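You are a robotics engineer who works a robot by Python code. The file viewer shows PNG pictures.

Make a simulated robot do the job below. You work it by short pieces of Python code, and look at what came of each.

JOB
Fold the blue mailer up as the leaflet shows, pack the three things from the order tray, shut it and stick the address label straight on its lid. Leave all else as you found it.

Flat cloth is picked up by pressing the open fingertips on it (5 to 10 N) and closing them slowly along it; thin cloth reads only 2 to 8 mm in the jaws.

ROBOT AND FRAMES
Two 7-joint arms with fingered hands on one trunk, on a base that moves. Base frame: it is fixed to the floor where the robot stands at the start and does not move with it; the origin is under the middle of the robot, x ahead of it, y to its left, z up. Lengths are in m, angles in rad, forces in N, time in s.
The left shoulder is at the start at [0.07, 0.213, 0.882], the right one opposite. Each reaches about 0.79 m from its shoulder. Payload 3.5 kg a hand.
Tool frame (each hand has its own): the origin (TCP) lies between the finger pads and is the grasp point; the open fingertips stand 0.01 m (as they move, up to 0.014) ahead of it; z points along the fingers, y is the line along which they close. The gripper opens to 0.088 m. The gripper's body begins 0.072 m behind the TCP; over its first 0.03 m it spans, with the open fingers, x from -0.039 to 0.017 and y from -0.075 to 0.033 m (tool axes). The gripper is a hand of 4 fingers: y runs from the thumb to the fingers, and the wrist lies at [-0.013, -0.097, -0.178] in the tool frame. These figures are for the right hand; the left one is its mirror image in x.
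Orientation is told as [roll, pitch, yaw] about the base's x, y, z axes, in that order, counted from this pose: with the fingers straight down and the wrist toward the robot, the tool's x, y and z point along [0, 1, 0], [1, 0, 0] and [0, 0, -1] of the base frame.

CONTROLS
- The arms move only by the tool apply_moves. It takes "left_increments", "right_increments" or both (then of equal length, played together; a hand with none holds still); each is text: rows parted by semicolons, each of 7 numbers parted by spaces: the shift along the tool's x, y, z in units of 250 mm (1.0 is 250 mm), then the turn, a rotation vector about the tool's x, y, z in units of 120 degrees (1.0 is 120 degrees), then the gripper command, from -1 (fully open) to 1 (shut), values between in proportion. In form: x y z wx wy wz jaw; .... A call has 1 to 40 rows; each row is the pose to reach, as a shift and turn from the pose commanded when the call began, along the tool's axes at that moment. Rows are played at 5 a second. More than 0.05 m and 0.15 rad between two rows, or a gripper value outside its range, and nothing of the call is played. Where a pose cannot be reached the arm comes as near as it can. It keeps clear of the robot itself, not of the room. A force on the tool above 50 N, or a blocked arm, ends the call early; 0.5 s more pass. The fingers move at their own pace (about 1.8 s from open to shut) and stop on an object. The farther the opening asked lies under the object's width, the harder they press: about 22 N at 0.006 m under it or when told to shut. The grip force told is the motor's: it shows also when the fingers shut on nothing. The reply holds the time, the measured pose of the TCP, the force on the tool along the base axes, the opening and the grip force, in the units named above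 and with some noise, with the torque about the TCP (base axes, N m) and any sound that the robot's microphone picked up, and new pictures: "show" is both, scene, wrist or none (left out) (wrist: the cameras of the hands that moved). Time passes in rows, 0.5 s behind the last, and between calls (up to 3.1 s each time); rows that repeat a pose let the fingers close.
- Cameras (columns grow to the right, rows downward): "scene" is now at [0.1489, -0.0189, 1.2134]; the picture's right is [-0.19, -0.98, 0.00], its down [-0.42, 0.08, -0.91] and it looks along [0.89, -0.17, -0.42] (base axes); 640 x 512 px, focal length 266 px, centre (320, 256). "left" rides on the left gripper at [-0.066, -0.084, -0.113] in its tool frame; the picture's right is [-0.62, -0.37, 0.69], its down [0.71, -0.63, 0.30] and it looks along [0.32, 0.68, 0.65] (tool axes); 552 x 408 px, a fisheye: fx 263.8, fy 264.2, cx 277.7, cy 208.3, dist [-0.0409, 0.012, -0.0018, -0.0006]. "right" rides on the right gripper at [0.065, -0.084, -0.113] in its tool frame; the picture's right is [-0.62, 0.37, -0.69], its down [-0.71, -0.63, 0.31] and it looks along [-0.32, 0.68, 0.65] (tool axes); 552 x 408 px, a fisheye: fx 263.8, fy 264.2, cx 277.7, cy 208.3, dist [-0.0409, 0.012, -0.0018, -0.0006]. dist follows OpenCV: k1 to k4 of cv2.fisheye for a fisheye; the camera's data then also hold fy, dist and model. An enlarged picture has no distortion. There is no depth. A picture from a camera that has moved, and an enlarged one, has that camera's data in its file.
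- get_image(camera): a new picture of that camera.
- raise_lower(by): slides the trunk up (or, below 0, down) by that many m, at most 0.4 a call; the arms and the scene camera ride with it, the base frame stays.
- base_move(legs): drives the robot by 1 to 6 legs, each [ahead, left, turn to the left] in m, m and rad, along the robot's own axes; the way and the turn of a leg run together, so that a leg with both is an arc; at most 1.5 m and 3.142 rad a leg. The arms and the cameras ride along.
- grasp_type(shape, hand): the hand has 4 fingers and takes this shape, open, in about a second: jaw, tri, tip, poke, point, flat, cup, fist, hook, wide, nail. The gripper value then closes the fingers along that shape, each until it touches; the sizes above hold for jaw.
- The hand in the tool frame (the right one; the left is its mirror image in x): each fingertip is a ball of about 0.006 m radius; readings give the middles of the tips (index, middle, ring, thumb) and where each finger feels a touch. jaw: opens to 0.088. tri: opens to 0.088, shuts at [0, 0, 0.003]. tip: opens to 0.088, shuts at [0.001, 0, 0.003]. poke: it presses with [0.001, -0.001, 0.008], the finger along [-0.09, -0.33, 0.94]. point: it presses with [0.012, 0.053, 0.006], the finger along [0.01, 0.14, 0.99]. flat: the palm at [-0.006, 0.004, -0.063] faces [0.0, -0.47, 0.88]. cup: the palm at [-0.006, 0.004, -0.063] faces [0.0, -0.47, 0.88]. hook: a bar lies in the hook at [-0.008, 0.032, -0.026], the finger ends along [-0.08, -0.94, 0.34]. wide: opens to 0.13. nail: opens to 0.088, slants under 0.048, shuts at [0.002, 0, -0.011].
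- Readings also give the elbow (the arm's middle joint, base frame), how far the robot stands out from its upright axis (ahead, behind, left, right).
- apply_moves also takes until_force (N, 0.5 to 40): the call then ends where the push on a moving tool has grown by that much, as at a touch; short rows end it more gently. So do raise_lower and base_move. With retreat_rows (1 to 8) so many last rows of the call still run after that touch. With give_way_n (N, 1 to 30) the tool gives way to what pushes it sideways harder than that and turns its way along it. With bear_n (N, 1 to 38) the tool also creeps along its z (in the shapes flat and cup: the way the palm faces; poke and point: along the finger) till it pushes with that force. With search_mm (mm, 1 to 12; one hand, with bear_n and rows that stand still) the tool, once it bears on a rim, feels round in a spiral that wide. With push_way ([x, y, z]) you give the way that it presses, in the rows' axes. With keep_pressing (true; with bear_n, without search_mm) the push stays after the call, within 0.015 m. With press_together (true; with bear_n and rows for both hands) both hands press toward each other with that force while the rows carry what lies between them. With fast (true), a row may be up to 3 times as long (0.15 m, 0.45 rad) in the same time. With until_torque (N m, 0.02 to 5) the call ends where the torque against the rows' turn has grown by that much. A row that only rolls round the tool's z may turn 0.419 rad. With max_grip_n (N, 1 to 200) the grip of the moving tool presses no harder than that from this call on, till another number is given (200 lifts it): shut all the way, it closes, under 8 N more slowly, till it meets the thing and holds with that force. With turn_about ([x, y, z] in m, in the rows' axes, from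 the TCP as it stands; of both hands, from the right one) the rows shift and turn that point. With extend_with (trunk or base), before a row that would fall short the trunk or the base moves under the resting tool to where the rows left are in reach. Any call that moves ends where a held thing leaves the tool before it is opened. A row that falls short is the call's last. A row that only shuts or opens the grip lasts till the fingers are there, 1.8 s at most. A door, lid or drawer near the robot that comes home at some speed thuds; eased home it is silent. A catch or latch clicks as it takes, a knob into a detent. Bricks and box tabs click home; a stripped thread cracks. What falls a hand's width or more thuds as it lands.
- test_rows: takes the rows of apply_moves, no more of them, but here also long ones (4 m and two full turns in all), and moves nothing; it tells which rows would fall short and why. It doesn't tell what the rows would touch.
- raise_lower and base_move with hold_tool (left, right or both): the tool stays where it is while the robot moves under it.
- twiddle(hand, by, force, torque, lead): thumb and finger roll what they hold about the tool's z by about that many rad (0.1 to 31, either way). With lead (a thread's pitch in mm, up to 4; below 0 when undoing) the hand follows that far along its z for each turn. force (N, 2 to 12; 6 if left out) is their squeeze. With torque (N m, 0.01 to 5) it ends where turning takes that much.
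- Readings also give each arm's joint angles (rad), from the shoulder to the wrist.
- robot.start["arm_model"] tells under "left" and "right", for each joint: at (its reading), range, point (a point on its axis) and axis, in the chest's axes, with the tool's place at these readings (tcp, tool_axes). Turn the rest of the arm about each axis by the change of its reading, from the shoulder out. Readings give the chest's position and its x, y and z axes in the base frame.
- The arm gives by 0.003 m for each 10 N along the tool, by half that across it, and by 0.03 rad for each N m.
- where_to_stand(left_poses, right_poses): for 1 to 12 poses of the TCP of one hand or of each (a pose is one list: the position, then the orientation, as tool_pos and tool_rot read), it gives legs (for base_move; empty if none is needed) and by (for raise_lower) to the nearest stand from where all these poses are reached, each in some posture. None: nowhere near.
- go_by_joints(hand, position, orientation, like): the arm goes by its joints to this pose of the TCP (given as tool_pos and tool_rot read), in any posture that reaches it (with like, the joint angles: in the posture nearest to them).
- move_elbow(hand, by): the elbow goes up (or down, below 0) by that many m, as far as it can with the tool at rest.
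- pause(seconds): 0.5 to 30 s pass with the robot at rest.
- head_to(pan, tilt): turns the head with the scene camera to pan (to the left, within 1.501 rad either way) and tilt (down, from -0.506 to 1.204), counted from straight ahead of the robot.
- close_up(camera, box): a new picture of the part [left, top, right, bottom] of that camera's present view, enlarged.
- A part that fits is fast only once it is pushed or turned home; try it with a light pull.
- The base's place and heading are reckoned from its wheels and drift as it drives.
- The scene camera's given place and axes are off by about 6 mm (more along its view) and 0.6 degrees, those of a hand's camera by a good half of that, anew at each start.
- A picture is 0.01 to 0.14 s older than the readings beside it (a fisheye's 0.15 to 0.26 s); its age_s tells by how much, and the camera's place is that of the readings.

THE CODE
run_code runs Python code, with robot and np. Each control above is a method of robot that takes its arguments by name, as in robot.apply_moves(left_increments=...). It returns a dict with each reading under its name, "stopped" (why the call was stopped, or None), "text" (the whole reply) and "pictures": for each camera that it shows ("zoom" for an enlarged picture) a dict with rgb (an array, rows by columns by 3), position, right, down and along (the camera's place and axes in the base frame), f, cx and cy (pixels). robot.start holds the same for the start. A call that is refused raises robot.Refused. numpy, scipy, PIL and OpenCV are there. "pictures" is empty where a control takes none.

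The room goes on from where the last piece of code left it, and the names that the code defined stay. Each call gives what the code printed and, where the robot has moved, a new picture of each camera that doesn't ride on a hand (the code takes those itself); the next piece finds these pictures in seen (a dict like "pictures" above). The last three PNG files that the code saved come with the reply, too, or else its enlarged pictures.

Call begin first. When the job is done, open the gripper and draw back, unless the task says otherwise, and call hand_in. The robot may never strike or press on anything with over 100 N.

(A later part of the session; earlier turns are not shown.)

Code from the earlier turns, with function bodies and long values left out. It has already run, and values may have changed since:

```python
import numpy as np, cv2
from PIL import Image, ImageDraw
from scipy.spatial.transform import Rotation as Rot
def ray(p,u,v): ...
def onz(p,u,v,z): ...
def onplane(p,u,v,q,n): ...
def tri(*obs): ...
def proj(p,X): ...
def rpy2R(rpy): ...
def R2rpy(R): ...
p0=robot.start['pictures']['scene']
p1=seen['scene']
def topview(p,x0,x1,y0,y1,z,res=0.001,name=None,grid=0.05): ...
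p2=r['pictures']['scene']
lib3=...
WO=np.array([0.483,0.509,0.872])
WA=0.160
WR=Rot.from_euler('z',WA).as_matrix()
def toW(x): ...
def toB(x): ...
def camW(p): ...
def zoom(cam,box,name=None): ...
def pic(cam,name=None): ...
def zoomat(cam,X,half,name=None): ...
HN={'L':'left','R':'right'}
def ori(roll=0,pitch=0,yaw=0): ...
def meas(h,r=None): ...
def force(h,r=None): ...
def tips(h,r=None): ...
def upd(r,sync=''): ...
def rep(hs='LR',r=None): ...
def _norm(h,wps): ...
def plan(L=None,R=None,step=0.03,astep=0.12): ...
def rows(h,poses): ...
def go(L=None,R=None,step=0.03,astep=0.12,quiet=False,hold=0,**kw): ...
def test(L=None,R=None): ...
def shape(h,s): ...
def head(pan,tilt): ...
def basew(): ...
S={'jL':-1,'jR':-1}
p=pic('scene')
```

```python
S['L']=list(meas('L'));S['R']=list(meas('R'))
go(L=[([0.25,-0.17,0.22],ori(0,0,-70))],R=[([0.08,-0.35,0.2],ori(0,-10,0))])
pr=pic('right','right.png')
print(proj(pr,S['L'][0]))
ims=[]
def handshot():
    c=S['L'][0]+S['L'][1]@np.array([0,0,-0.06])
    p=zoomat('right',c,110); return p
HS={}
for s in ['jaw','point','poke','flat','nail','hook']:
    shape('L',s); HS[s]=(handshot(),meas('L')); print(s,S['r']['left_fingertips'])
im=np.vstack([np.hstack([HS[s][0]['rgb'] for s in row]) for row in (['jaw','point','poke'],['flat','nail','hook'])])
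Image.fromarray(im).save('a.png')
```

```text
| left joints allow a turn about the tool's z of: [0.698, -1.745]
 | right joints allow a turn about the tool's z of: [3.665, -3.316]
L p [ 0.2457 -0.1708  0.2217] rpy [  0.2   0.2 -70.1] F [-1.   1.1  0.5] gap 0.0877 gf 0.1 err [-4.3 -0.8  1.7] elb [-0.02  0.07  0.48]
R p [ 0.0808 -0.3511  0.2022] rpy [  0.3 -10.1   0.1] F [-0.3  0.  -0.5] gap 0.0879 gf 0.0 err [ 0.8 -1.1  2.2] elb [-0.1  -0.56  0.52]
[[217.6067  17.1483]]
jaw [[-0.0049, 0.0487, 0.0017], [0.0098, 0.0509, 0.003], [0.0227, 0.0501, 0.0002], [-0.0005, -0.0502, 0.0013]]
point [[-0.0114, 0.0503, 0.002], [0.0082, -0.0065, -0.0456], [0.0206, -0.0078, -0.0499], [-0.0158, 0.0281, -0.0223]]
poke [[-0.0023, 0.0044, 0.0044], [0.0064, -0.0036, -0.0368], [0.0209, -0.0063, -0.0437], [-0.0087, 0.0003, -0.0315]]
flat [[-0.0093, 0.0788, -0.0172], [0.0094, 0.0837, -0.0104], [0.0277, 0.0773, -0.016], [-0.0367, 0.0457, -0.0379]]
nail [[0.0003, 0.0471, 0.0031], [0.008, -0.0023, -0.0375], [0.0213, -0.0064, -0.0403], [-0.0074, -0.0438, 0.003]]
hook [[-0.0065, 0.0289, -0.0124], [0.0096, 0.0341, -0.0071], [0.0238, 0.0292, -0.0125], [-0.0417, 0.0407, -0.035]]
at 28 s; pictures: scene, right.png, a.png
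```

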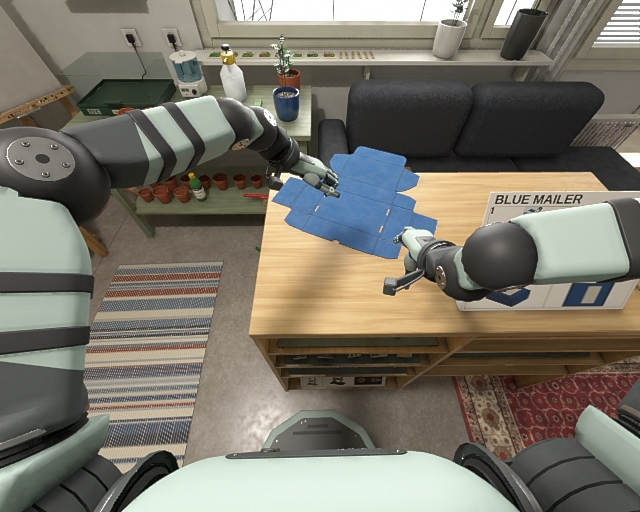

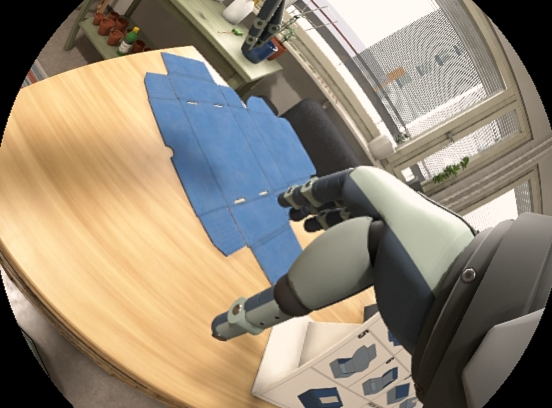

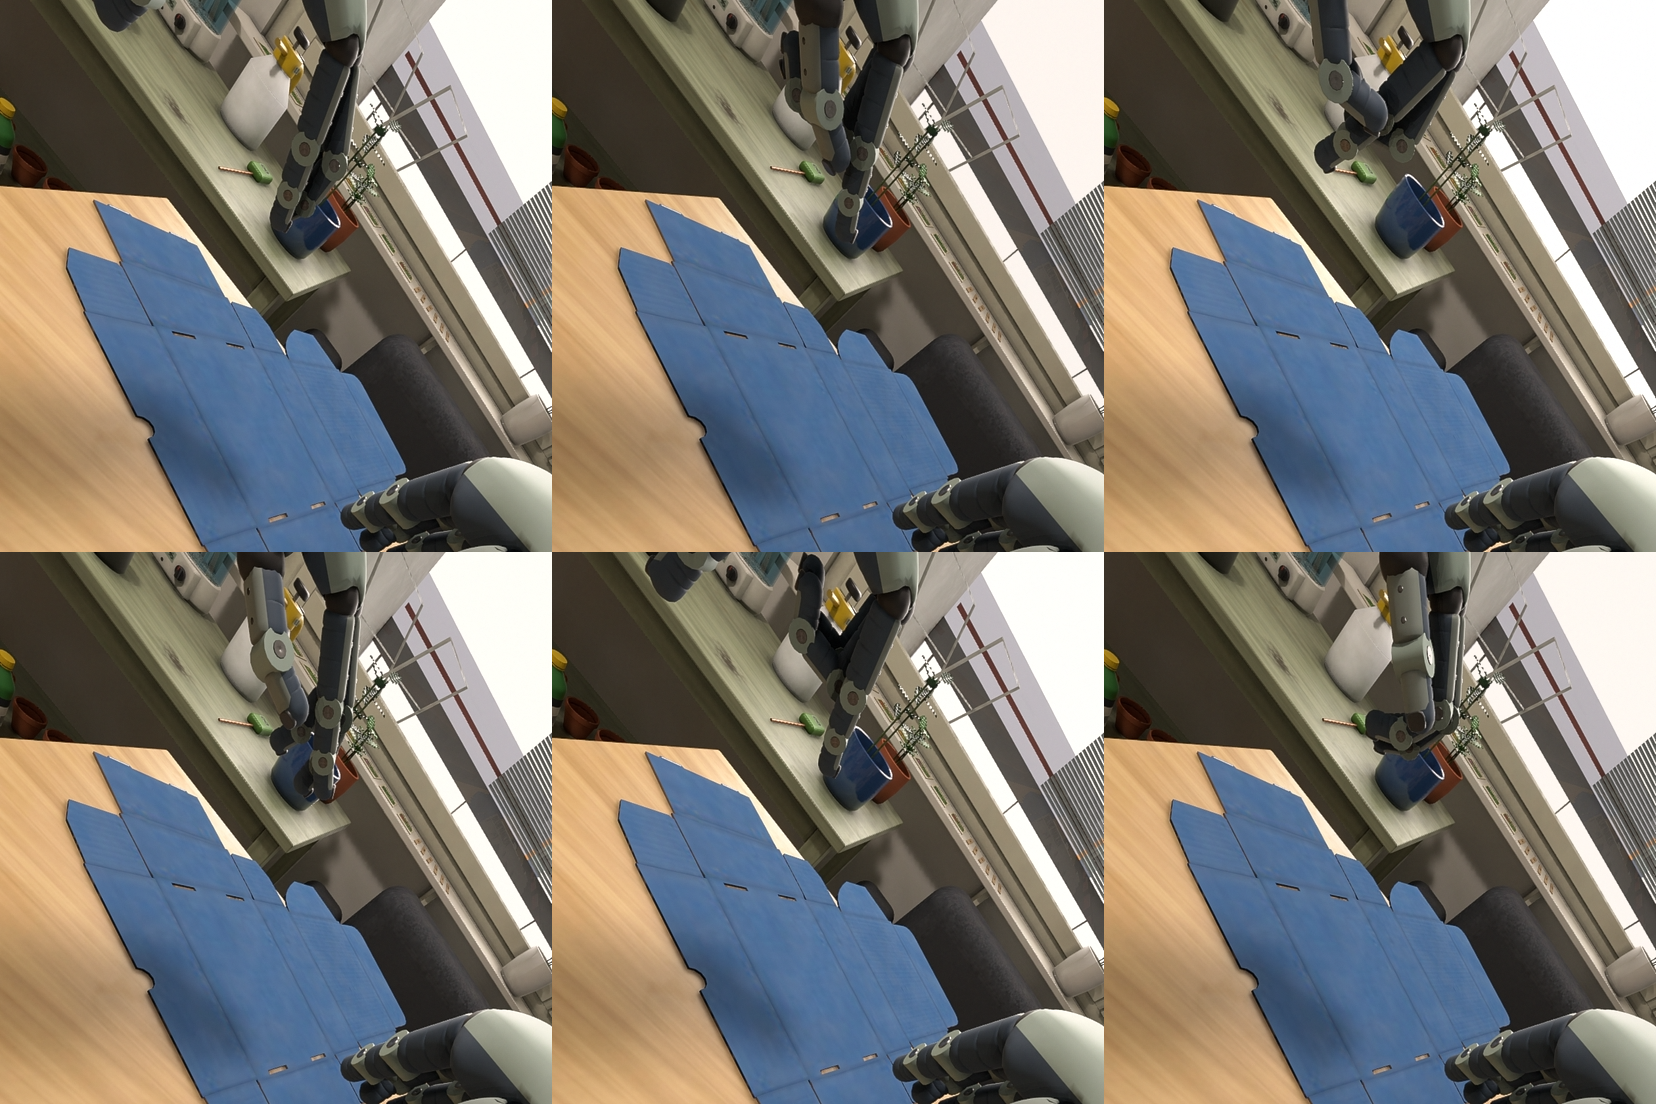

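```python
go(L=[([0.26,-0.21,0.08],ori(0,0,-70))],R=[([0.05,-0.33,0.15],ori(0,-10,0))])
def planeview(p,o,eu,ev,ur,vr,res=0.0005,grid=0.02,name=None):
    us=np.arange(ur[0],ur[1],res); vs=np.arange(vr[0],vr[1],res); U,V=np.meshgrid(us,vs)
    X=np.array(o)+U.reshape(-1,1)*np.array(eu)+V.reshape(-1,1)*np.array(ev)
    uv=proj(p,X).astype(np.float32)
    im=Image.fromarray(cv2.remap(p['rgb'],uv[:,0].reshape(U.shape),uv[:,1].reshape(U.shape),cv2.INTER_CUBIC)); d=ImageDraw.Draw(im)
    if grid:
        for a in np.arange(np.ceil(ur[0]/grid)*grid,ur[1],grid):
            for b in np.arange(np.ceil(vr[0]/grid)*grid,vr[1],grid):
                u=(a-ur[0])/res; v=(b-vr[0])/res; d.line([u-1,v,u+1,v],fill='red'); d.line([u,v-1,u,v+1],fill='red')
            d.text(((a-ur[0])/res-8,2),'%d'%round(a*1000),fill='red')
        for b in np.arange(np.ceil(vr[0]/grid)*grid,vr[1],grid): d.text((2,(b-vr[0])/res-5),'%d'%round(b*1000),fill='red')
    if name: im.save(name)
    return im
out=[]
for s in ['hook','jaw','point','poke','flat','nail']:
    shape('L',s); p=handshot(); t,R=meas('L')
    out.append(np.array(planeview(p,t,R[:,1],R[:,2],(-0.12,0.11),(-0.18,0.03))))
Image.fromarray(np.vstack([np.hstack(out[:3]),np.hstack(out[3:])])).save('a.png')
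```

```text
| right hand out of reach, approached as far as the arm can: row 1 (row 1: joint 4 at its end (1 is at the shoulder); short by 0.014 m and 0.0 rad)
 | left joints allow a turn about the tool's z of: [0.698, -1.745]
 | right joints allow a turn about the tool's z of: [3.665, -3.316]
L p [ 0.249  -0.1795  0.1916] rpy [  0.1   0.3 -70.1] F [0.9 0.5 1. ] gap 0.0398 gf 0.1 err [-11.   30.5 111.6] elb [-0.01  0.07  0.47]
R p [ 0.0818 -0.3514  0.2001] rpy [ 0.5 -9.9  0. ] F [ 0.1  0.4 -0.5] gap 0.0879 gf 0.1 err [ 31.8 -21.4  50.1] elb [-0.1  -0.56  0.51]
at 37 s; pictures: scene, a.png
```

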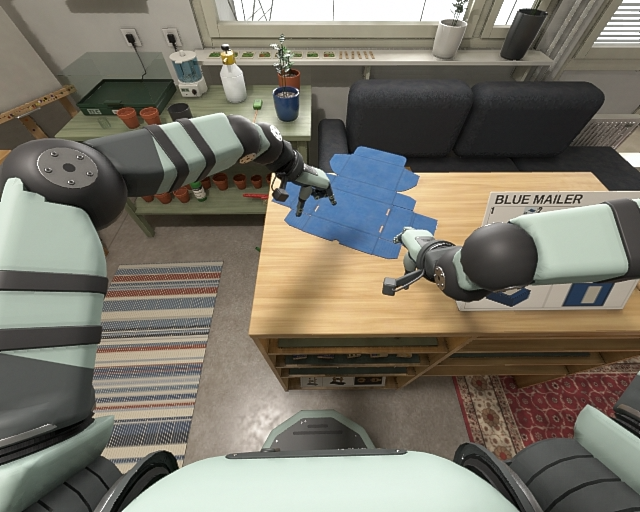

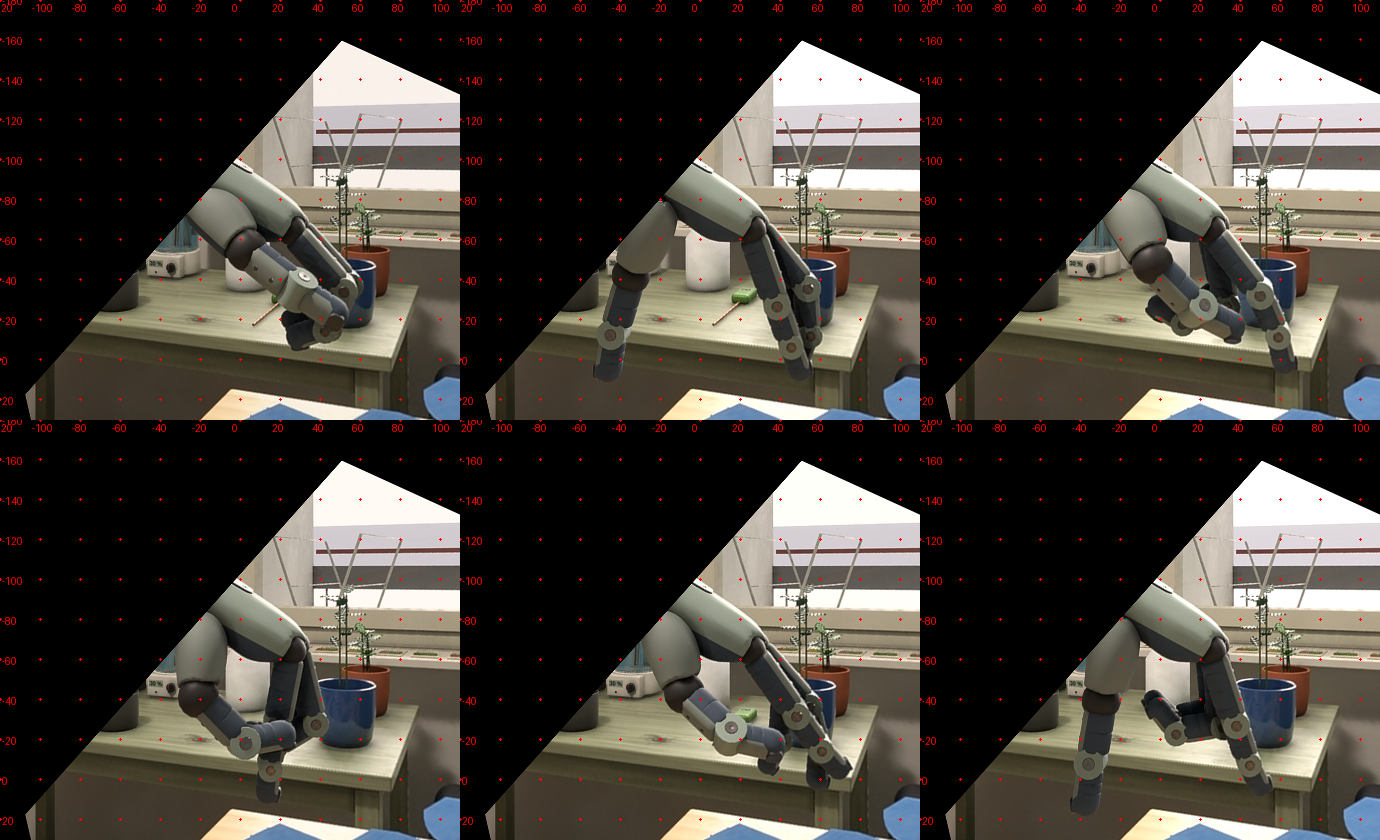

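```python
upd(robot.base_move(legs=[[0.03,0,0]]))
upd(robot.pause(seconds=1),'LR')
shape('L','jaw'); 
go(L=[([0.16,-0.12,0.10],ori(0,0,-20))],R=[([0.15,-0.36,0.15],ori(0,0,10))])
go(L=[([0.16,-0.12,0.03],)])
go(L=[([0.16,-0.12,-0.01],)],step=0.002,until_force=3)
upd(robot.pause(seconds=1)); rep('L'); print(tips('L'))
print(S['r']['text'])
```

```text
| left joints allow a turn about the tool's z of: [3.142, -1.745]
 | right joints allow a turn about the tool's z of: [4.014, -3.491]
L p [ 0.1585 -0.1197  0.0998] rpy [  0.1   0.  -20. ] F [ 0.2  0.2 -0.7] gap 0.0791 gf 0.1 err [-1.5  0.3 -0.2] elb [0.01 0.12 0.47]
R p [ 0.1488 -0.3626  0.1493] rpy [0.1 0.1 9.9] F [-1.3  0.5  0.6] gap 0.0879 gf 0.1 err [-1.2 -2.6 -0.7] elb [-0.07 -0.59  0.46]
 | left joints allow a turn about the tool's z of: [3.316, -1.745]
L p [ 0.159  -0.1208  0.0263] rpy [  0.1   0.1 -20.1] F [-0.5  0.5  0.2] gap 0.0791 gf 0.1 err [-1.  -0.8 -3.7] elb [0.03 0.11 0.42]
STOPPED: stopped in row 8 (left hand): the force on the tool changed by as much as was asked; the commanded pose now lies on the row's line, as far along as the tool got
 | left joints allow a turn about the tool's z of: [3.316, -1.745]
 | stopped in row 8 (left hand): the force on the tool changed by as much as was asked; the commanded pose now lies on the row's line, as far along as the tool got
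L p [ 0.1585 -0.1222  0.0181] rpy [  0.1   0.  -20.1] F [ 0.3 -0.2 -0.4] gap 0.0791 gf 0.1 err [-1.5 -2.2 28.1] elb [0.03 0.11 0.41]
 | left_touch: [-, [0.0059, 0.0529, 0.0098], -, -]
L p [ 0.1585 -0.1222  0.0181] rpy [  0.1   0.  -20.1] F [-1.1  0.6  0.5] gap 0.0791 gf 0.0 err [0. 0. 0.] elb [0.03 0.11 0.41]
[[ 0.2036 -0.1438  0.0164]
 [ 0.2083 -0.1306  0.0146]
 [ 0.2129 -0.1175  0.018 ]
 [ 0.1116 -0.1051  0.0176]]
clock: 47.5
left_tool_pos: [0.6589, 0.4136, 0.8901]
left_tool_rot: [0.001, 0.0, -0.191]
left_contact_force: [-1.2, 0.4, 0.5]
left_mean force: [0.06, 0.03, 0.31]
left_moment: [0.03, -0.02, 0.0]
left_finger_gap: 0.0791
left_gripper_force: 0.0
left_shape: jaw
left_fingertips: [[-0.0048, 0.0498, 0.0017], [0.0093, 0.0497, 0.0035], [0.0231, 0.0495, 0.0001], [-0.0001, -0.0499, 0.0005]]
left_touch: [-, [0.0059, 0.0529, 0.0098], -, -]
left_joint angles: [1.831, 0.307, 0.796, 1.934, 0.562, 0.583, -0.476]
left_elbow: [0.4956, 0.6214, 1.2848]
right_tool_pos: [0.6879, 0.175, 1.0215]
right_tool_rot: [0.001, 0.0, 0.331]
right_contact_force: [-0.5, 0.9, 0.0]
right_mean force: [0.1, -0.16, -0.27]
right_moment: [0.0, -0.03, 0.0]
right_finger_gap: 0.0879
right_gripper_force: 0.1
right_shape: jaw
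right_fingertips: [[0.0051, 0.0487, 0.0015], [-0.0088, 0.0497, 0.0031], [-0.023, 0.05, 0.0], [0.0003, -0.0498, 0.0013]]
right_joint angles: [2.152, 0.859, 0.972, 2.224, 0.951, 0.375, -0.478]
right_elbow: [0.5085, -0.0889, 1.333]
trunk travel left (down, up): [-0.795, 0.045]
robot x, y, heading: [0.1957, 0.2837, 0.164]
stands out: [0.547, 0.265, 0.35, 0.494]
chest position: [0.1975, 0.286, 1.2317]
chest axes: [[0.9872, 0.1595, -0.0032], [-0.1595, 0.9872, 0.0007], [0.0033, -0.0001, 1.0]]
head pan, tilt: [-0.002, 0.949]
at 48 s; pictures: scene
```

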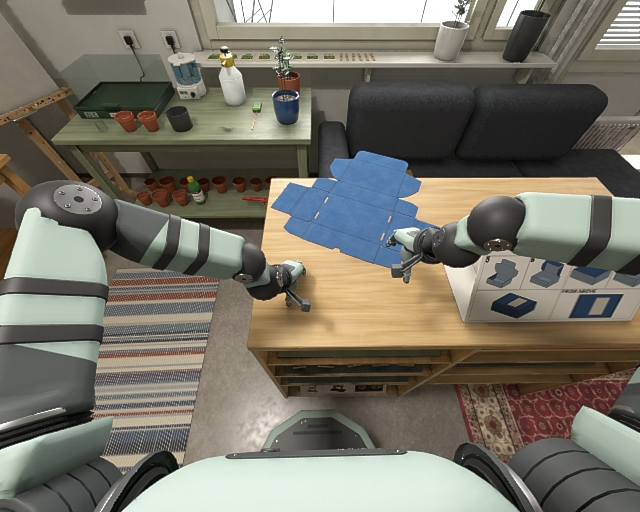

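```python
WO[2]=0.880
upd(robot.pause(seconds=0.5),'LR')
go(L=[([0.16,-0.10,0.12],ori(0,0,-20))],R=[([0.12,-0.38,0.16],ori(0,0,10))])
c=[0.42,-0.286,0.002]
ps=zoomat('scene',c,90); pl=zoomat('left',c,130,'left.png'); pr=zoomat('right',c,130,'right.png')
topview(ps,0.2,0.82,-0.6,0.02,0.003,0.0007,'a.png')
def slots(p,z=0.002):
    a=p['rgb'].astype(int); blue=((a[...,2]-a[...,0])>15).astype(np.uint8)
    n,lab,st,cen=cv2.connectedComponentsWithStats(blue); k=1+np.argmax(st[1:,4]); m=(lab==k).astype(np.uint8)
    n,lab,st,cen=cv2.connectedComponentsWithStats(1-m,connectivity=4); out=[]
    for i in range(1,n):
        if 15<st[i,4]<1500: out.append((cen[i],onz(p,*cen[i],z),st[i,4]))
    return out
for p in (ps,pl,pr):
    for s in slots(p): print(s)
    print()
```

```text
| left joints allow a turn about the tool's z of: [3.316, -1.92]
 | right joints allow a turn about the tool's z of: [4.014, -3.316]
L p [ 0.1583 -0.1005  0.1203] rpy [  0.    0.  -19.8] F [ 1.  -0.1  0.1] gap 0.0788 gf 0.0 err [-1.7 -0.5  0.3] elb [-0.01  0.14  0.48]
R p [ 0.121  -0.3797  0.1615] rpy [0.1 0.  9.8] F [0.5 0.1 0.1] gap 0.0879 gf 0.2 err [1.  0.3 1.5] elb [-0.1  -0.62  0.46]
(array([224.6774, 196.8495]), array([ 0.5009, -0.1974,  0.002 ]), np.int32(93))
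(array([190.6261, 252.1739]), array([ 0.4267, -0.1648,  0.002 ]), np.int32(115))
(array([449.6349, 265.5794]), array([ 0.4094, -0.4024,  0.002 ]), np.int32(126))
(array([425.2171, 327.9605]), array([ 0.3354, -0.3698,  0.002 ]), np.int32(152))

(array([317.5068, 175.6986]), array([ 0.4147, -0.4261,  0.002 ]), np.int32(73))
(array([358.8908, 191.2773]), array([ 0.3389, -0.391 ,  0.002 ]), np.int32(119))
(array([190.5, 340. ]), array([ 0.5103, -0.2182,  0.002 ]), np.int32(34))
(array([207.4286, 373.3673]), array([ 0.4343, -0.1828,  0.002 ]), np.int32(49))

(array([256.3784, 268.3514]), array([ 0.4299, -0.184 ,  0.002 ]), np.int32(37))
(array([301.1579, 285.    ]), array([ 0.5001, -0.2169,  0.002 ]), np.int32(19))
(array([309.3333, 439.76  ]), array([ 0.3354, -0.3844,  0.002 ]), np.int32(75))
at 53 s; pictures: scene, left.png, right.png, a.png
```

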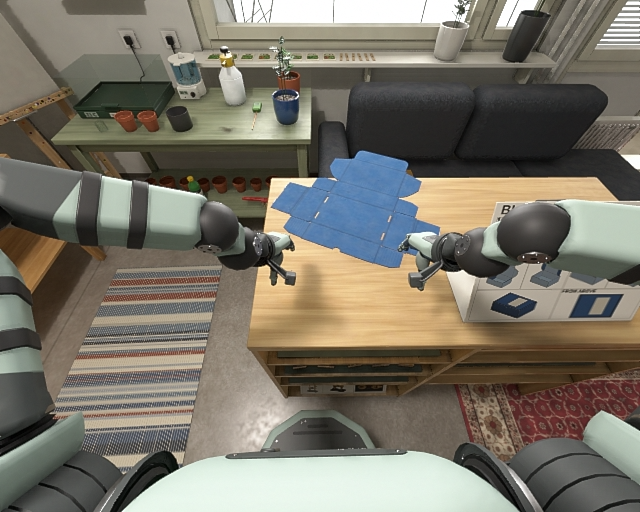

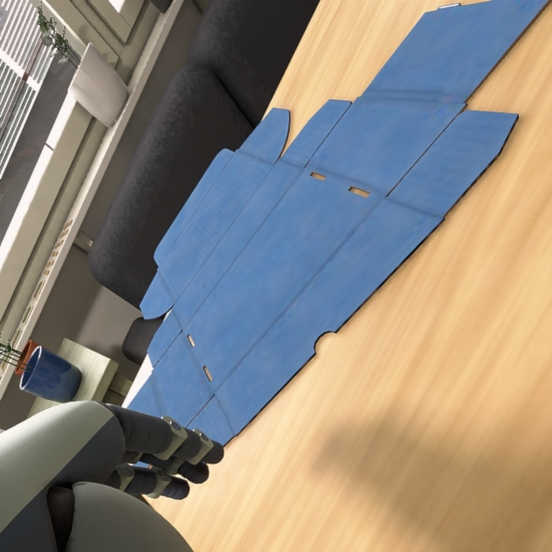

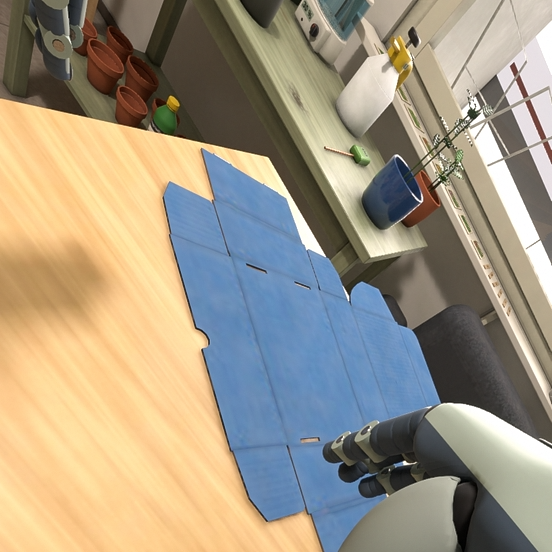

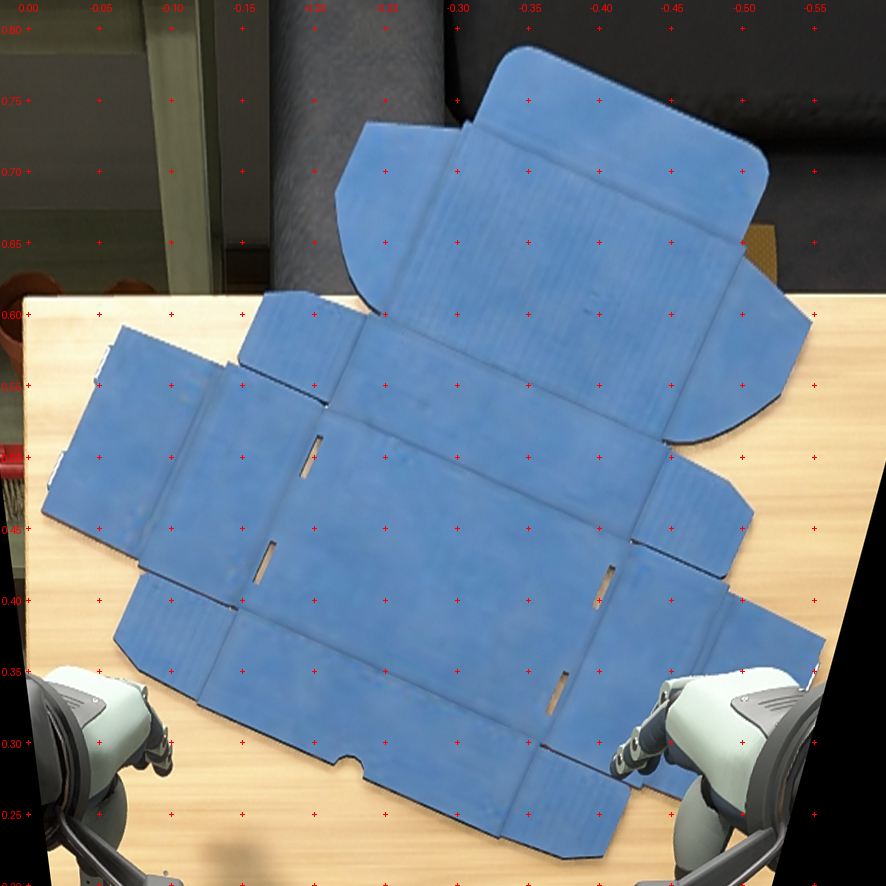

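```python
go(L=[([0.12,0.0,0.15],ori(0,0,-20))],R=[([0.30,-0.29,0.08],ori(0,0,-10)),([0.36,-0.275,0.03],ori(0,0,-14))])
go(R=[([0.36,-0.275,0.0],)],step=0.002,until_force=2)
print(tips('R'))
go(R=[(None,)],hold=5,bear_n=7)
print(tips('R'),S['r'].get('right_touch'))
```

```text
| left joints allow a turn about the tool's z of: [3.142, -4.014]
 | right joints allow a turn about the tool's z of: [0.175, -1.222]
L p [0.1202 0.0017 0.1477] rpy [ -0.1   0.  -19.7] F [ 0.1 -0.1  0. ] gap 0.0788 gf 0.0 err [ 0.2  1.7 -2.3] elb [-0.09  0.24  0.49]
R p [ 0.3621 -0.2757  0.0301] rpy [ -0.1  -0.2 -13.8] F [-0.4 -0.1  0.6] gap 0.0879 gf 0.1 err [ 2.1 -0.7  0.1] elb [ 0.05 -0.36  0.35]
STOPPED: stopped in row 11 (right hand): the force on the tool changed by as much as was asked; the commanded pose now lies on the row's line, as far along as the tool got
 | right_touch: [-, [-0.0063, 0.0521, 0.0101], -, -]
 | right joints allow a turn about the tool's z of: [0.175, -1.222]
 | stopped in row 11 (right hand): the force on the tool changed by as much as was asked; the commanded pose now lies on the row's line, as far along as the tool got
R p [ 0.361  -0.276   0.0123] rpy [ -0.1  -0.3 -13.8] F [-1.2  0.4  0.1] gap 0.0876 gf 0.0 err [ 1.  -1.  12.3] elb [ 0.04 -0.36  0.34]
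[[ 0.4096 -0.2827  0.0111]
 [ 0.4072 -0.2964  0.0095]
 [ 0.4041 -0.3103  0.0126]
 [ 0.3127 -0.2639  0.0107]]
 | right_touch: [-, [-0.008, 0.052, 0.0102], -, -]
 | right joints allow a turn about the tool's z of: [0.175, -1.222]
R p [ 0.3627 -0.276   0.0114] rpy [ -0.2  -1.1 -14. ] F [-3.1 -0.3  7.9] gap 0.088 gf 0.2 err [ 1.6  0.  -0.9] elb [ 0.04 -0.36  0.33]
[[ 0.4112 -0.2829  0.0109]
 [ 0.4075 -0.2967  0.0086]
 [ 0.4056 -0.3104  0.0125]
 [ 0.3145 -0.2636  0.0091]] [None, [-0.008, 0.052, 0.0102], None, None]
at 63 s; pictures: scene
```

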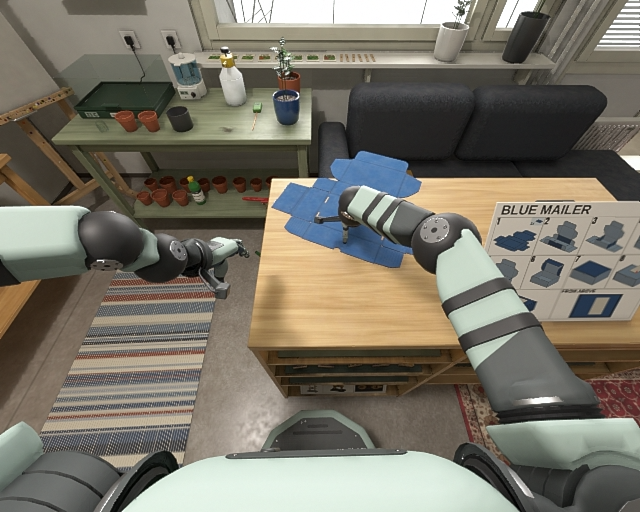

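```python
go(R=[(None,ori(0,-2.5,-14))],hold=4,bear_n=7)
p=S['R'][0].copy()
go(R=[([0.30,-0.25,p[2]],ori(0,-2.5,-8))],step=0.008,astep=0.02,bear_n=7)
ps=zoomat('scene',[0.35,-0.27,0],110,'a.png')
```

```text
| right_touch: [-, [-0.0081, 0.0527, 0.0094], -, [-0.0003, -0.0512, 0.0059]]
 | right joints allow a turn about the tool's z of: [0.175, -1.222]
R p [ 0.3617 -0.2749  0.0103] rpy [ -0.1  -1.8 -14. ] F [-2.5 -0.2  7. ] gap 0.0824 gf 0.1 err [-0.9  1.1 -1.1] elb [ 0.04 -0.37  0.34]
 | right_touch: [-, [-0.0093, 0.0552, 0.0091], -, [0.0004, -0.0497, 0.0074]]
 | right joints allow a turn about the tool's z of: [0.698, -1.745]
R p [ 0.3015 -0.252   0.0092] rpy [ 0.3 -3.  -8.1] F [ 2.8 -1.9  6.7] gap 0.0836 gf 0.1 err [ 1.5 -2.  -1.1] elb [ 0.04 -0.4   0.37]
at 69 s; pictures: scene, a.png
```

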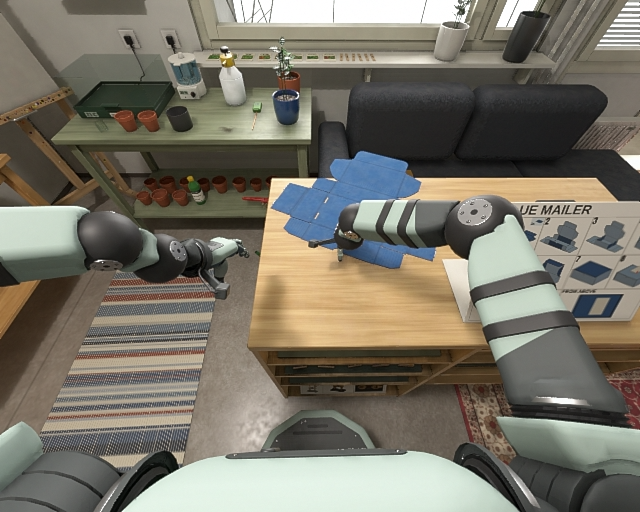

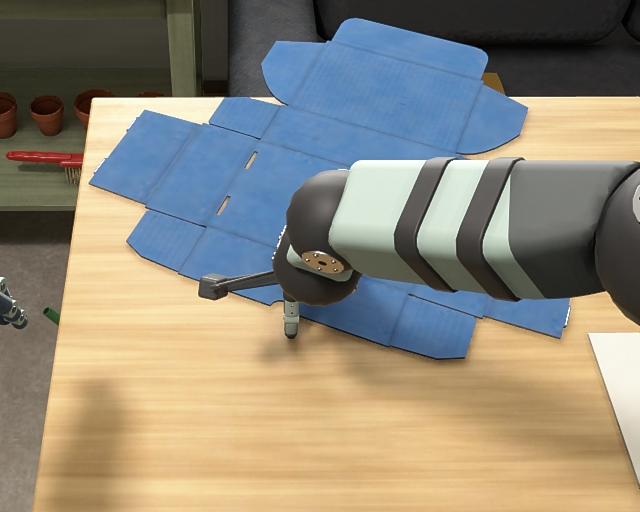

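```python
go(R=[(S['R'][0]+[0,0,0.05],),([0.2,-0.30,0.07],ori(0,0,0))])
shape('R','nail'); upd(robot.pause(seconds=1))
out=[]
for j in (-1,-0.2,0.1,0.6):
    go(R=[(None,None,j)],hold=4,quiet=True)
    print(j,S['r']['right_finger_gap'],S['r']['right_fingertips'])
    t,R=meas('R')
    p=zoomat('right',t+R@[0,-0.01,-0.01],95)
    out.append(np.array(planeview(p,t,R[:,1],R[:,2],(-0.065,0.065),(-0.06,0.02),0.0002,0.01)))
Image.fromarray(np.vstack([np.hstack(out[:2]),np.hstack(out[2:])])).save('a.png')
```

```text
| right joints allow a turn about the tool's z of: [1.745, -4.014]
R p [ 0.2001 -0.3004  0.0677] rpy [ 0.2  0.8 -0.1] F [ 0.7 -0.   0.2] gap 0.0829 gf 0.0 err [ 0.1 -0.4 -2.3] elb [ 0.01 -0.49  0.43]
-1 0.081 [[-0.0005, 0.048, 0.0027], [-0.0078, -0.0025, -0.0397], [-0.0214, -0.0057, -0.0467], [0.0014, -0.0495, 0.0007]]
-0.2 0.052 [[-0.0001, 0.0321, -0.0065], [-0.0066, -0.0028, -0.0398], [-0.0217, -0.0054, -0.0468], [-0.0006, -0.0328, -0.0092]]
0.1 0.0407 [[0.0008, 0.0263, -0.0113], [-0.0066, -0.0028, -0.0398], [-0.0212, -0.0059, -0.0458], [0.0002, -0.0276, -0.0118]]
0.6 0.0181 [[0.0024, 0.0151, -0.0112], [-0.0066, -0.0028, -0.0398], [-0.0212, -0.0059, -0.0458], [0.0022, -0.0147, -0.0108]]
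at 83 s; pictures: scene, a.png
```

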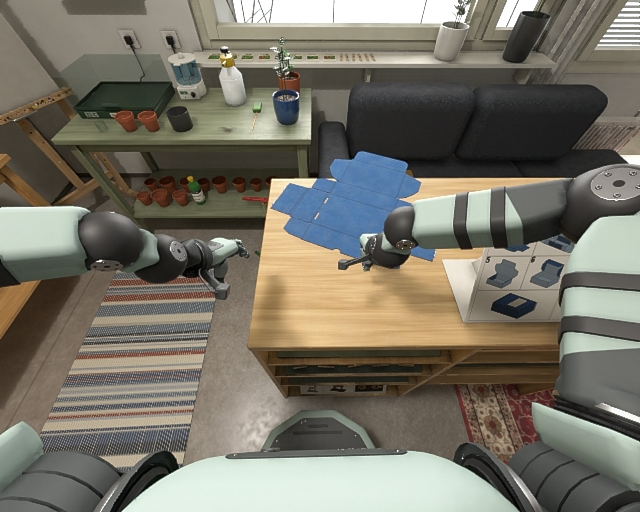

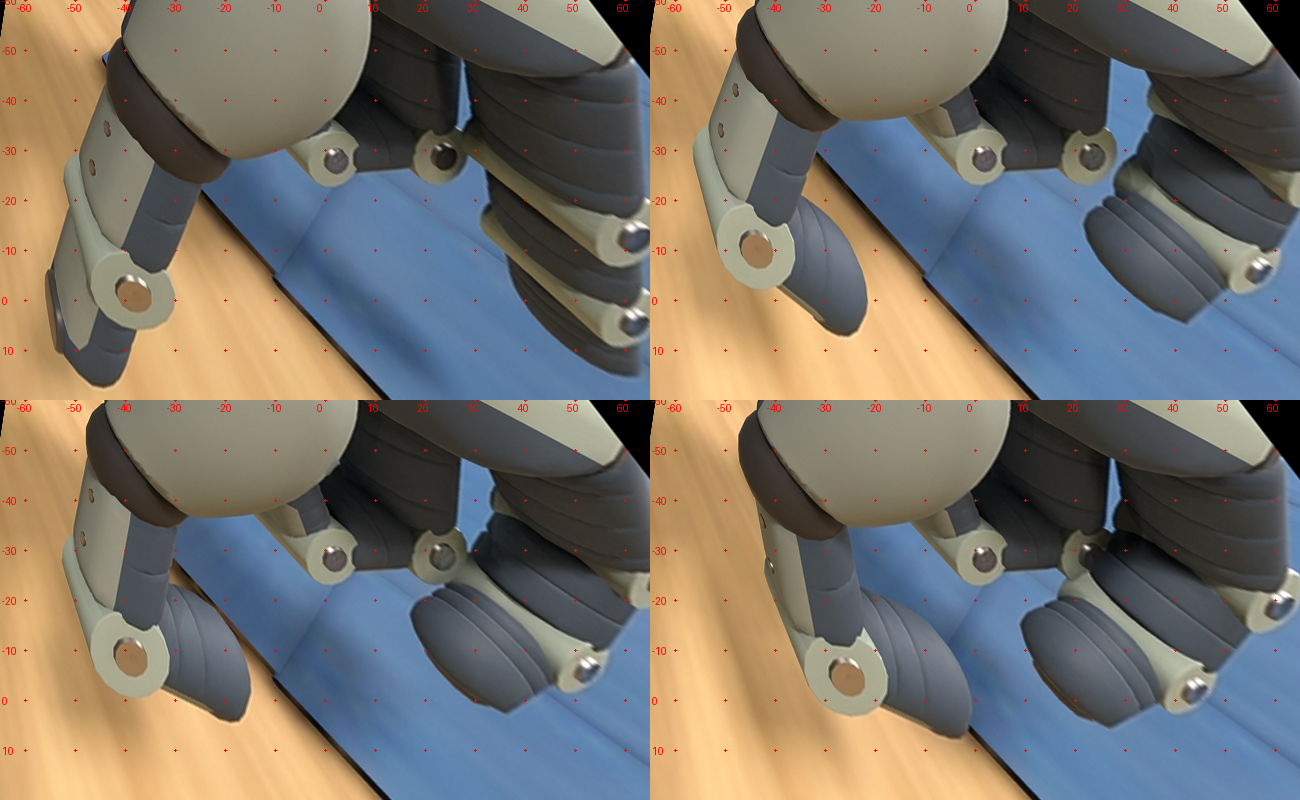

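```python
lib4=r'''
from scipy.optimize import least_squares
def camW(p,cam=None):
    q=dict(p); q['position']=toW(p['position'])
    for k in ('right','down','along'): q[k]=WR.T@np.array(p[k])
    q['raw']={k:q[k] for k in ('position','right','down','along')}; q['cam']=cam
    return fix(q)
def fix(q,c=None):
    if q['cam'] is None: return q
    c=CAL[q['cam']] if c is None else c; q=dict(q); raw=q['raw']; A=q.get('A')
    if A is None: return q
    D=A@Rot.from_rotvec(c[3:]).as_matrix()@A.T
    q['position']=raw['position']+A@c[:3]
    for k in ('right','down','along'): q[k]=D@raw[k]
    return q
def _axes(cam,p=None):
    if p is None: p=robot.get_image(camera=cam)['pictures'][cam]
    return WR.T@np.array([p['right'],p['down'],p['along']]).T
def pic(cam,name=None):
    p=robot.get_image(camera=cam)['pictures'][cam]
    if name: Image.fromarray(p['rgb']).save(name)
    p['A']=_axes(cam,p); return camW(p,cam)
def zoom(cam,box,name=None,A=None):
    if A is None: A=_axes(cam)
    p=robot.close_up(camera=cam, box=[int(b) for b in box])['pictures']['zoom']
    if name: Image.fromarray(p['rgb']).save(name)
    p['A']=A; return camW(p,cam)
def zoomat(cam,X,half,name=None):
    p=pic(cam); u,v=proj(p,X)[0]; H,W=p['rgb'].shape[:2]
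    hw=half; hh=half*0.8 if cam=='scene' else half
    u=min(max(u,hw),W-hw); v=min(max(v,hh),H-hh)
    return zoom(cam,[u-hw,v-hh,u+hw,v+hh],name,p['A'])
def slots(p,z=0.002):
    a=p['rgb'].astype(int); blue=((a[...,2]-a[...,0])>15).astype(np.uint8)
    n,lab,st,cen=cv2.connectedComponentsWithStats(blue); k=1+np.argmax(st[1:,4]); m=(lab==k).astype(np.uint8)
    n,lab,st,cen=cv2.connectedComponentsWithStats(1-m,connectivity=4); out=[]
    for i in range(1,n):
        if 15<st[i,4]<4000: out.append((cen[i]+0.5,onz(p,*(cen[i]+0.5),z),st[i,4]))
    return out
'''
open('lib.py','a').write(lib4); exec(lib4)
CAL={c:np.zeros(6) for c in ('scene','left','right')}
SL0=np.array([[0.506,-0.216],[0.432,-0.183],[0.339,-0.388],[0.413,-0.421]])
OBS=[]
def collect(cam,SL,setid,half=60):
    for pair in ((0,1),(2,3)):
        p=zoomat(cam,list(SL[list(pair)].mean(0))+[0],half)
        for c,X,a in slots(p):
            d=np.linalg.norm(SL-X[:2],axis=1); i=int(np.argmin(d))
            if d[i]<0.028 and i in pair and a>60:
                q=dict(p); q.pop('rgb'); OBS.append((q,c,(setid,i))); print(cam,i,X[:2],a,end=' ; ')
    print()
shape('R','jaw')
for Lp,Rp in [(([0.25,-0.02,0.2],ori(0,10,-30)),([0.2,-0.42,0.2],ori(0,10,20))),
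              (([0.33,-0.06,0.12],ori(0,10,-50)),([0.2,-0.42,0.1],ori(0,10,0))),
              (([0.22,-0.12,0.1],ori(0,0,0)),([0.18,-0.40,0.2],ori(0,0,-10)))]:
    go(L=[Lp],R=[Rp],quiet=True); upd(robot.pause(seconds=1))
    for cam in ('left','right','scene'): collect(cam,SL0,0,60 if cam!='scene' else 45)
rep()
```

```text
left 0 [ 0.5047 -0.2173] 498 ; left 1 [ 0.4297 -0.1827] 694 ; left 3 [ 0.4095 -0.4248] 292 ; left 2 [ 0.3342 -0.3901] 436 ; 
right 1 [ 0.4257 -0.1842] 394 ; right 0 [ 0.4983 -0.218 ] 273 ; right 2 [ 0.3321 -0.3854] 1157 ; 
scene 0 [ 0.4983 -0.1968] 408 ; scene 1 [ 0.4241 -0.1644] 480 ; scene 3 [ 0.4075 -0.402 ] 515 ; scene 2 [ 0.3332 -0.3696] 618 ; 
left 0 [ 0.5047 -0.2176] 845 ; left 1 [ 0.4294 -0.1831] 1333 ; left 2 [ 0.3338 -0.3912] 634 ; left 3 [ 0.4093 -0.4257] 386 ; 
right 1 [ 0.4246 -0.1839] 662 ; right 0 [ 0.4969 -0.2176] 377 ; right 3 [ 0.4041 -0.4176] 949 ; right 2 [ 0.3317 -0.3841] 1585 ; 
scene 0 [ 0.4983 -0.197 ] 407 ; scene 1 [ 0.424  -0.1644] 478 ; scene 3 [ 0.4075 -0.4021] 516 ; scene 2 [ 0.3332 -0.3696] 621 ; 
left 0 [ 0.5071 -0.2173] 473 ; left 1 [ 0.4317 -0.1825] 680 ; left 3 [ 0.4109 -0.4258] 213 ; left 2 [ 0.3353 -0.3908] 378 ; 
right 1 [ 0.4292 -0.1824] 322 ; right 0 [ 0.5024 -0.2162] 193 ; right 3 [ 0.4092 -0.4188] 660 ; right 2 [ 0.3357 -0.385 ] 1058 ; 
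scene 0 [ 0.4983 -0.1969] 410 ; scene 1 [ 0.424  -0.1644] 479 ; scene 3 [ 0.4074 -0.4019] 518 ; scene 2 [ 0.3332 -0.3695] 617 ; 
L p [ 0.223  -0.1177  0.0999] rpy [-0.2  0.   0.1] F [ 0.2 -0.   0.2] gap 0.0788 gf 0.1 err [ 3.   2.3 -0.1] elb [0.02 0.08 0.45]
R p [ 0.1809 -0.3995  0.1972] rpy [ 0.2  0.8 -9.7] F [-0.6 -0.4  0.4] gap 0.0877 gf 0.2 err [ 0.9  0.5 -2.8] elb [-0.07 -0.57  0.5 ]
at 102 s; pictures: scene, 156_zoom.png, 158_zoom.png, 160_zoom.png
```

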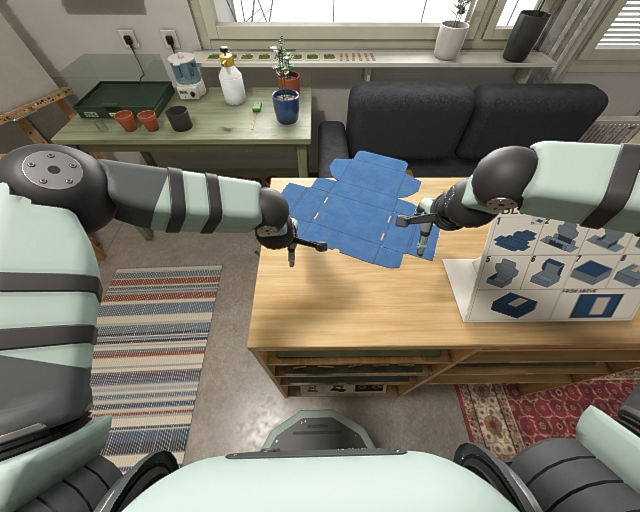

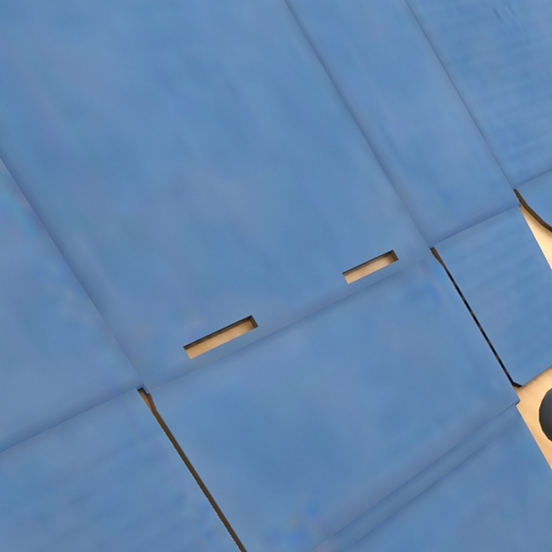

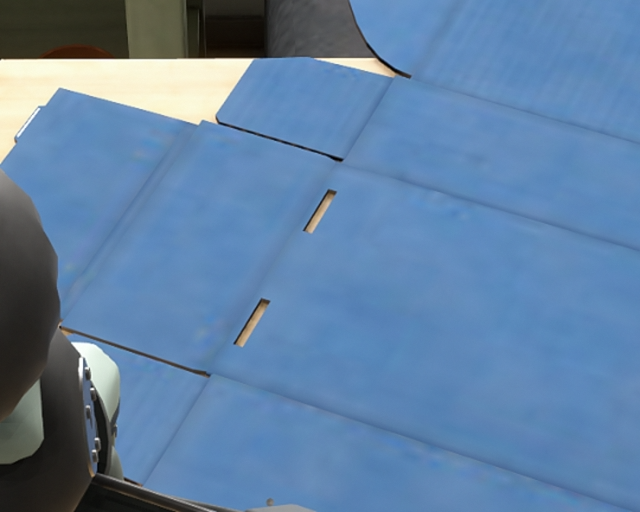

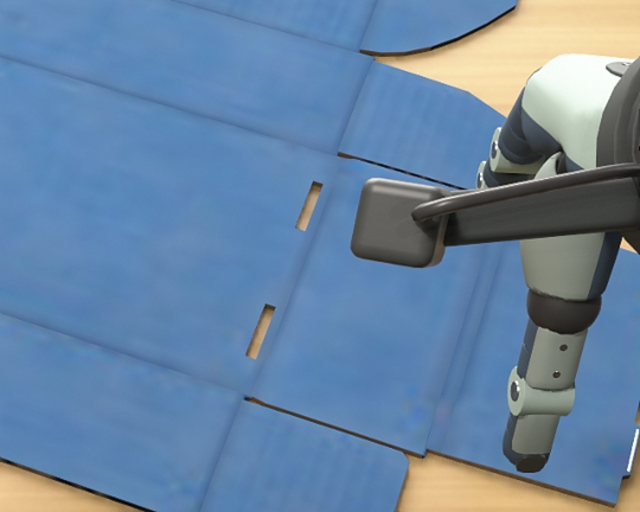

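```python
lib5=r'''
def BA(ZS=0.002):
    keys=sorted({o[2] for o in OBS}); cams=['scene','left','right']
    X0=np.array([np.mean([onz(fix(o[0]),*o[1],ZS)[:2] for o in OBS if o[2]==k],0) for k in keys])
    sig={'scene':[.006,.006,.009,.0105,.0105,.0105],'left':[.0035]*2+[.005]+[.006]*3,'right':[.0035]*2+[.005]+[.006]*3}
    def res(v):
        C={c:v[6*i:6*i+6] for i,c in enumerate(cams)}; X=v[18:].reshape(-1,2); r=[]
        for p,uv,k in OBS:
            q=fix(p,C[p['cam']]); P=np.r_[X[keys.index(k)],ZS]; d=np.linalg.norm(P-q['position'])
            r+=list((proj(q,P)[0]-uv)/q['f']*d/0.0008)
        for c in cams: r+=list(C[c]/sig[c])
        return np.array(r)
    s=least_squares(res,np.r_[np.zeros(18),X0.ravel()],x_scale=0.005)
    for i,c in enumerate(cams): CAL[c]=s.x[6*i:6*i+6]; print(c,CAL[c][:3]*1000,np.degrees(CAL[c][3:]))
    print('rms mm',np.sqrt(np.mean(s.fun[:-18]**2))*0.8)
    return dict(zip(keys,s.x[18:].reshape(-1,2)))
def slotpose(P):
    c=P.mean(0); ey=(P[0]+P[1]-P[2]-P[3])/2; return c,np.arctan2(-ey[0],ey[1]),np.linalg.norm(ey),np.linalg.norm(P[0]+P[3]-P[1]-P[2])/2
'''
open('lib.py','a').write(lib5); exec(lib5)
X=BA(); P=np.array([X[(0,i)] for i in range(4)]); print(P); c,a,dy,dx=slotpose(P); print(c,np.degrees(a),dy,dx)
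go(L=[([0.12,0.03,0.15],ori(0,0,-20))],R=[([0.11,-0.42,0.2],ori(0,0,10))],quiet=True)
ps=zoomat('scene',[0.46,-0.3,0],95)
ex=np.array([np.cos(a),np.sin(a),0]); ey=np.array([-np.sin(a),np.cos(a),0])
planeview(ps,[c[0],c[1],0.002],-ey,-ex,(-0.29,0.29),(-0.39,0.17),0.0005,0.02,'a.png')
```

```text
scene [ 3.7552 -1.7621 -5.5576] [0.097  0.7586 0.4401]
left [-0.3599  1.3799  3.9143] [ 0.0078  0.0809 -0.2103]
right [ 5.3393  2.86   -4.0118] [ 0.3304 -0.1624 -0.2988]
rms mm 0.3892307475454126
[[ 0.5044 -0.2146]
 [ 0.4298 -0.1807]
 [ 0.336  -0.3871]
 [ 0.4109 -0.4212]]
[ 0.4203 -0.3009] -24.390065257770722 0.2267416132725166 0.08210719937619732
at 107 s; pictures: scene, a.png
```

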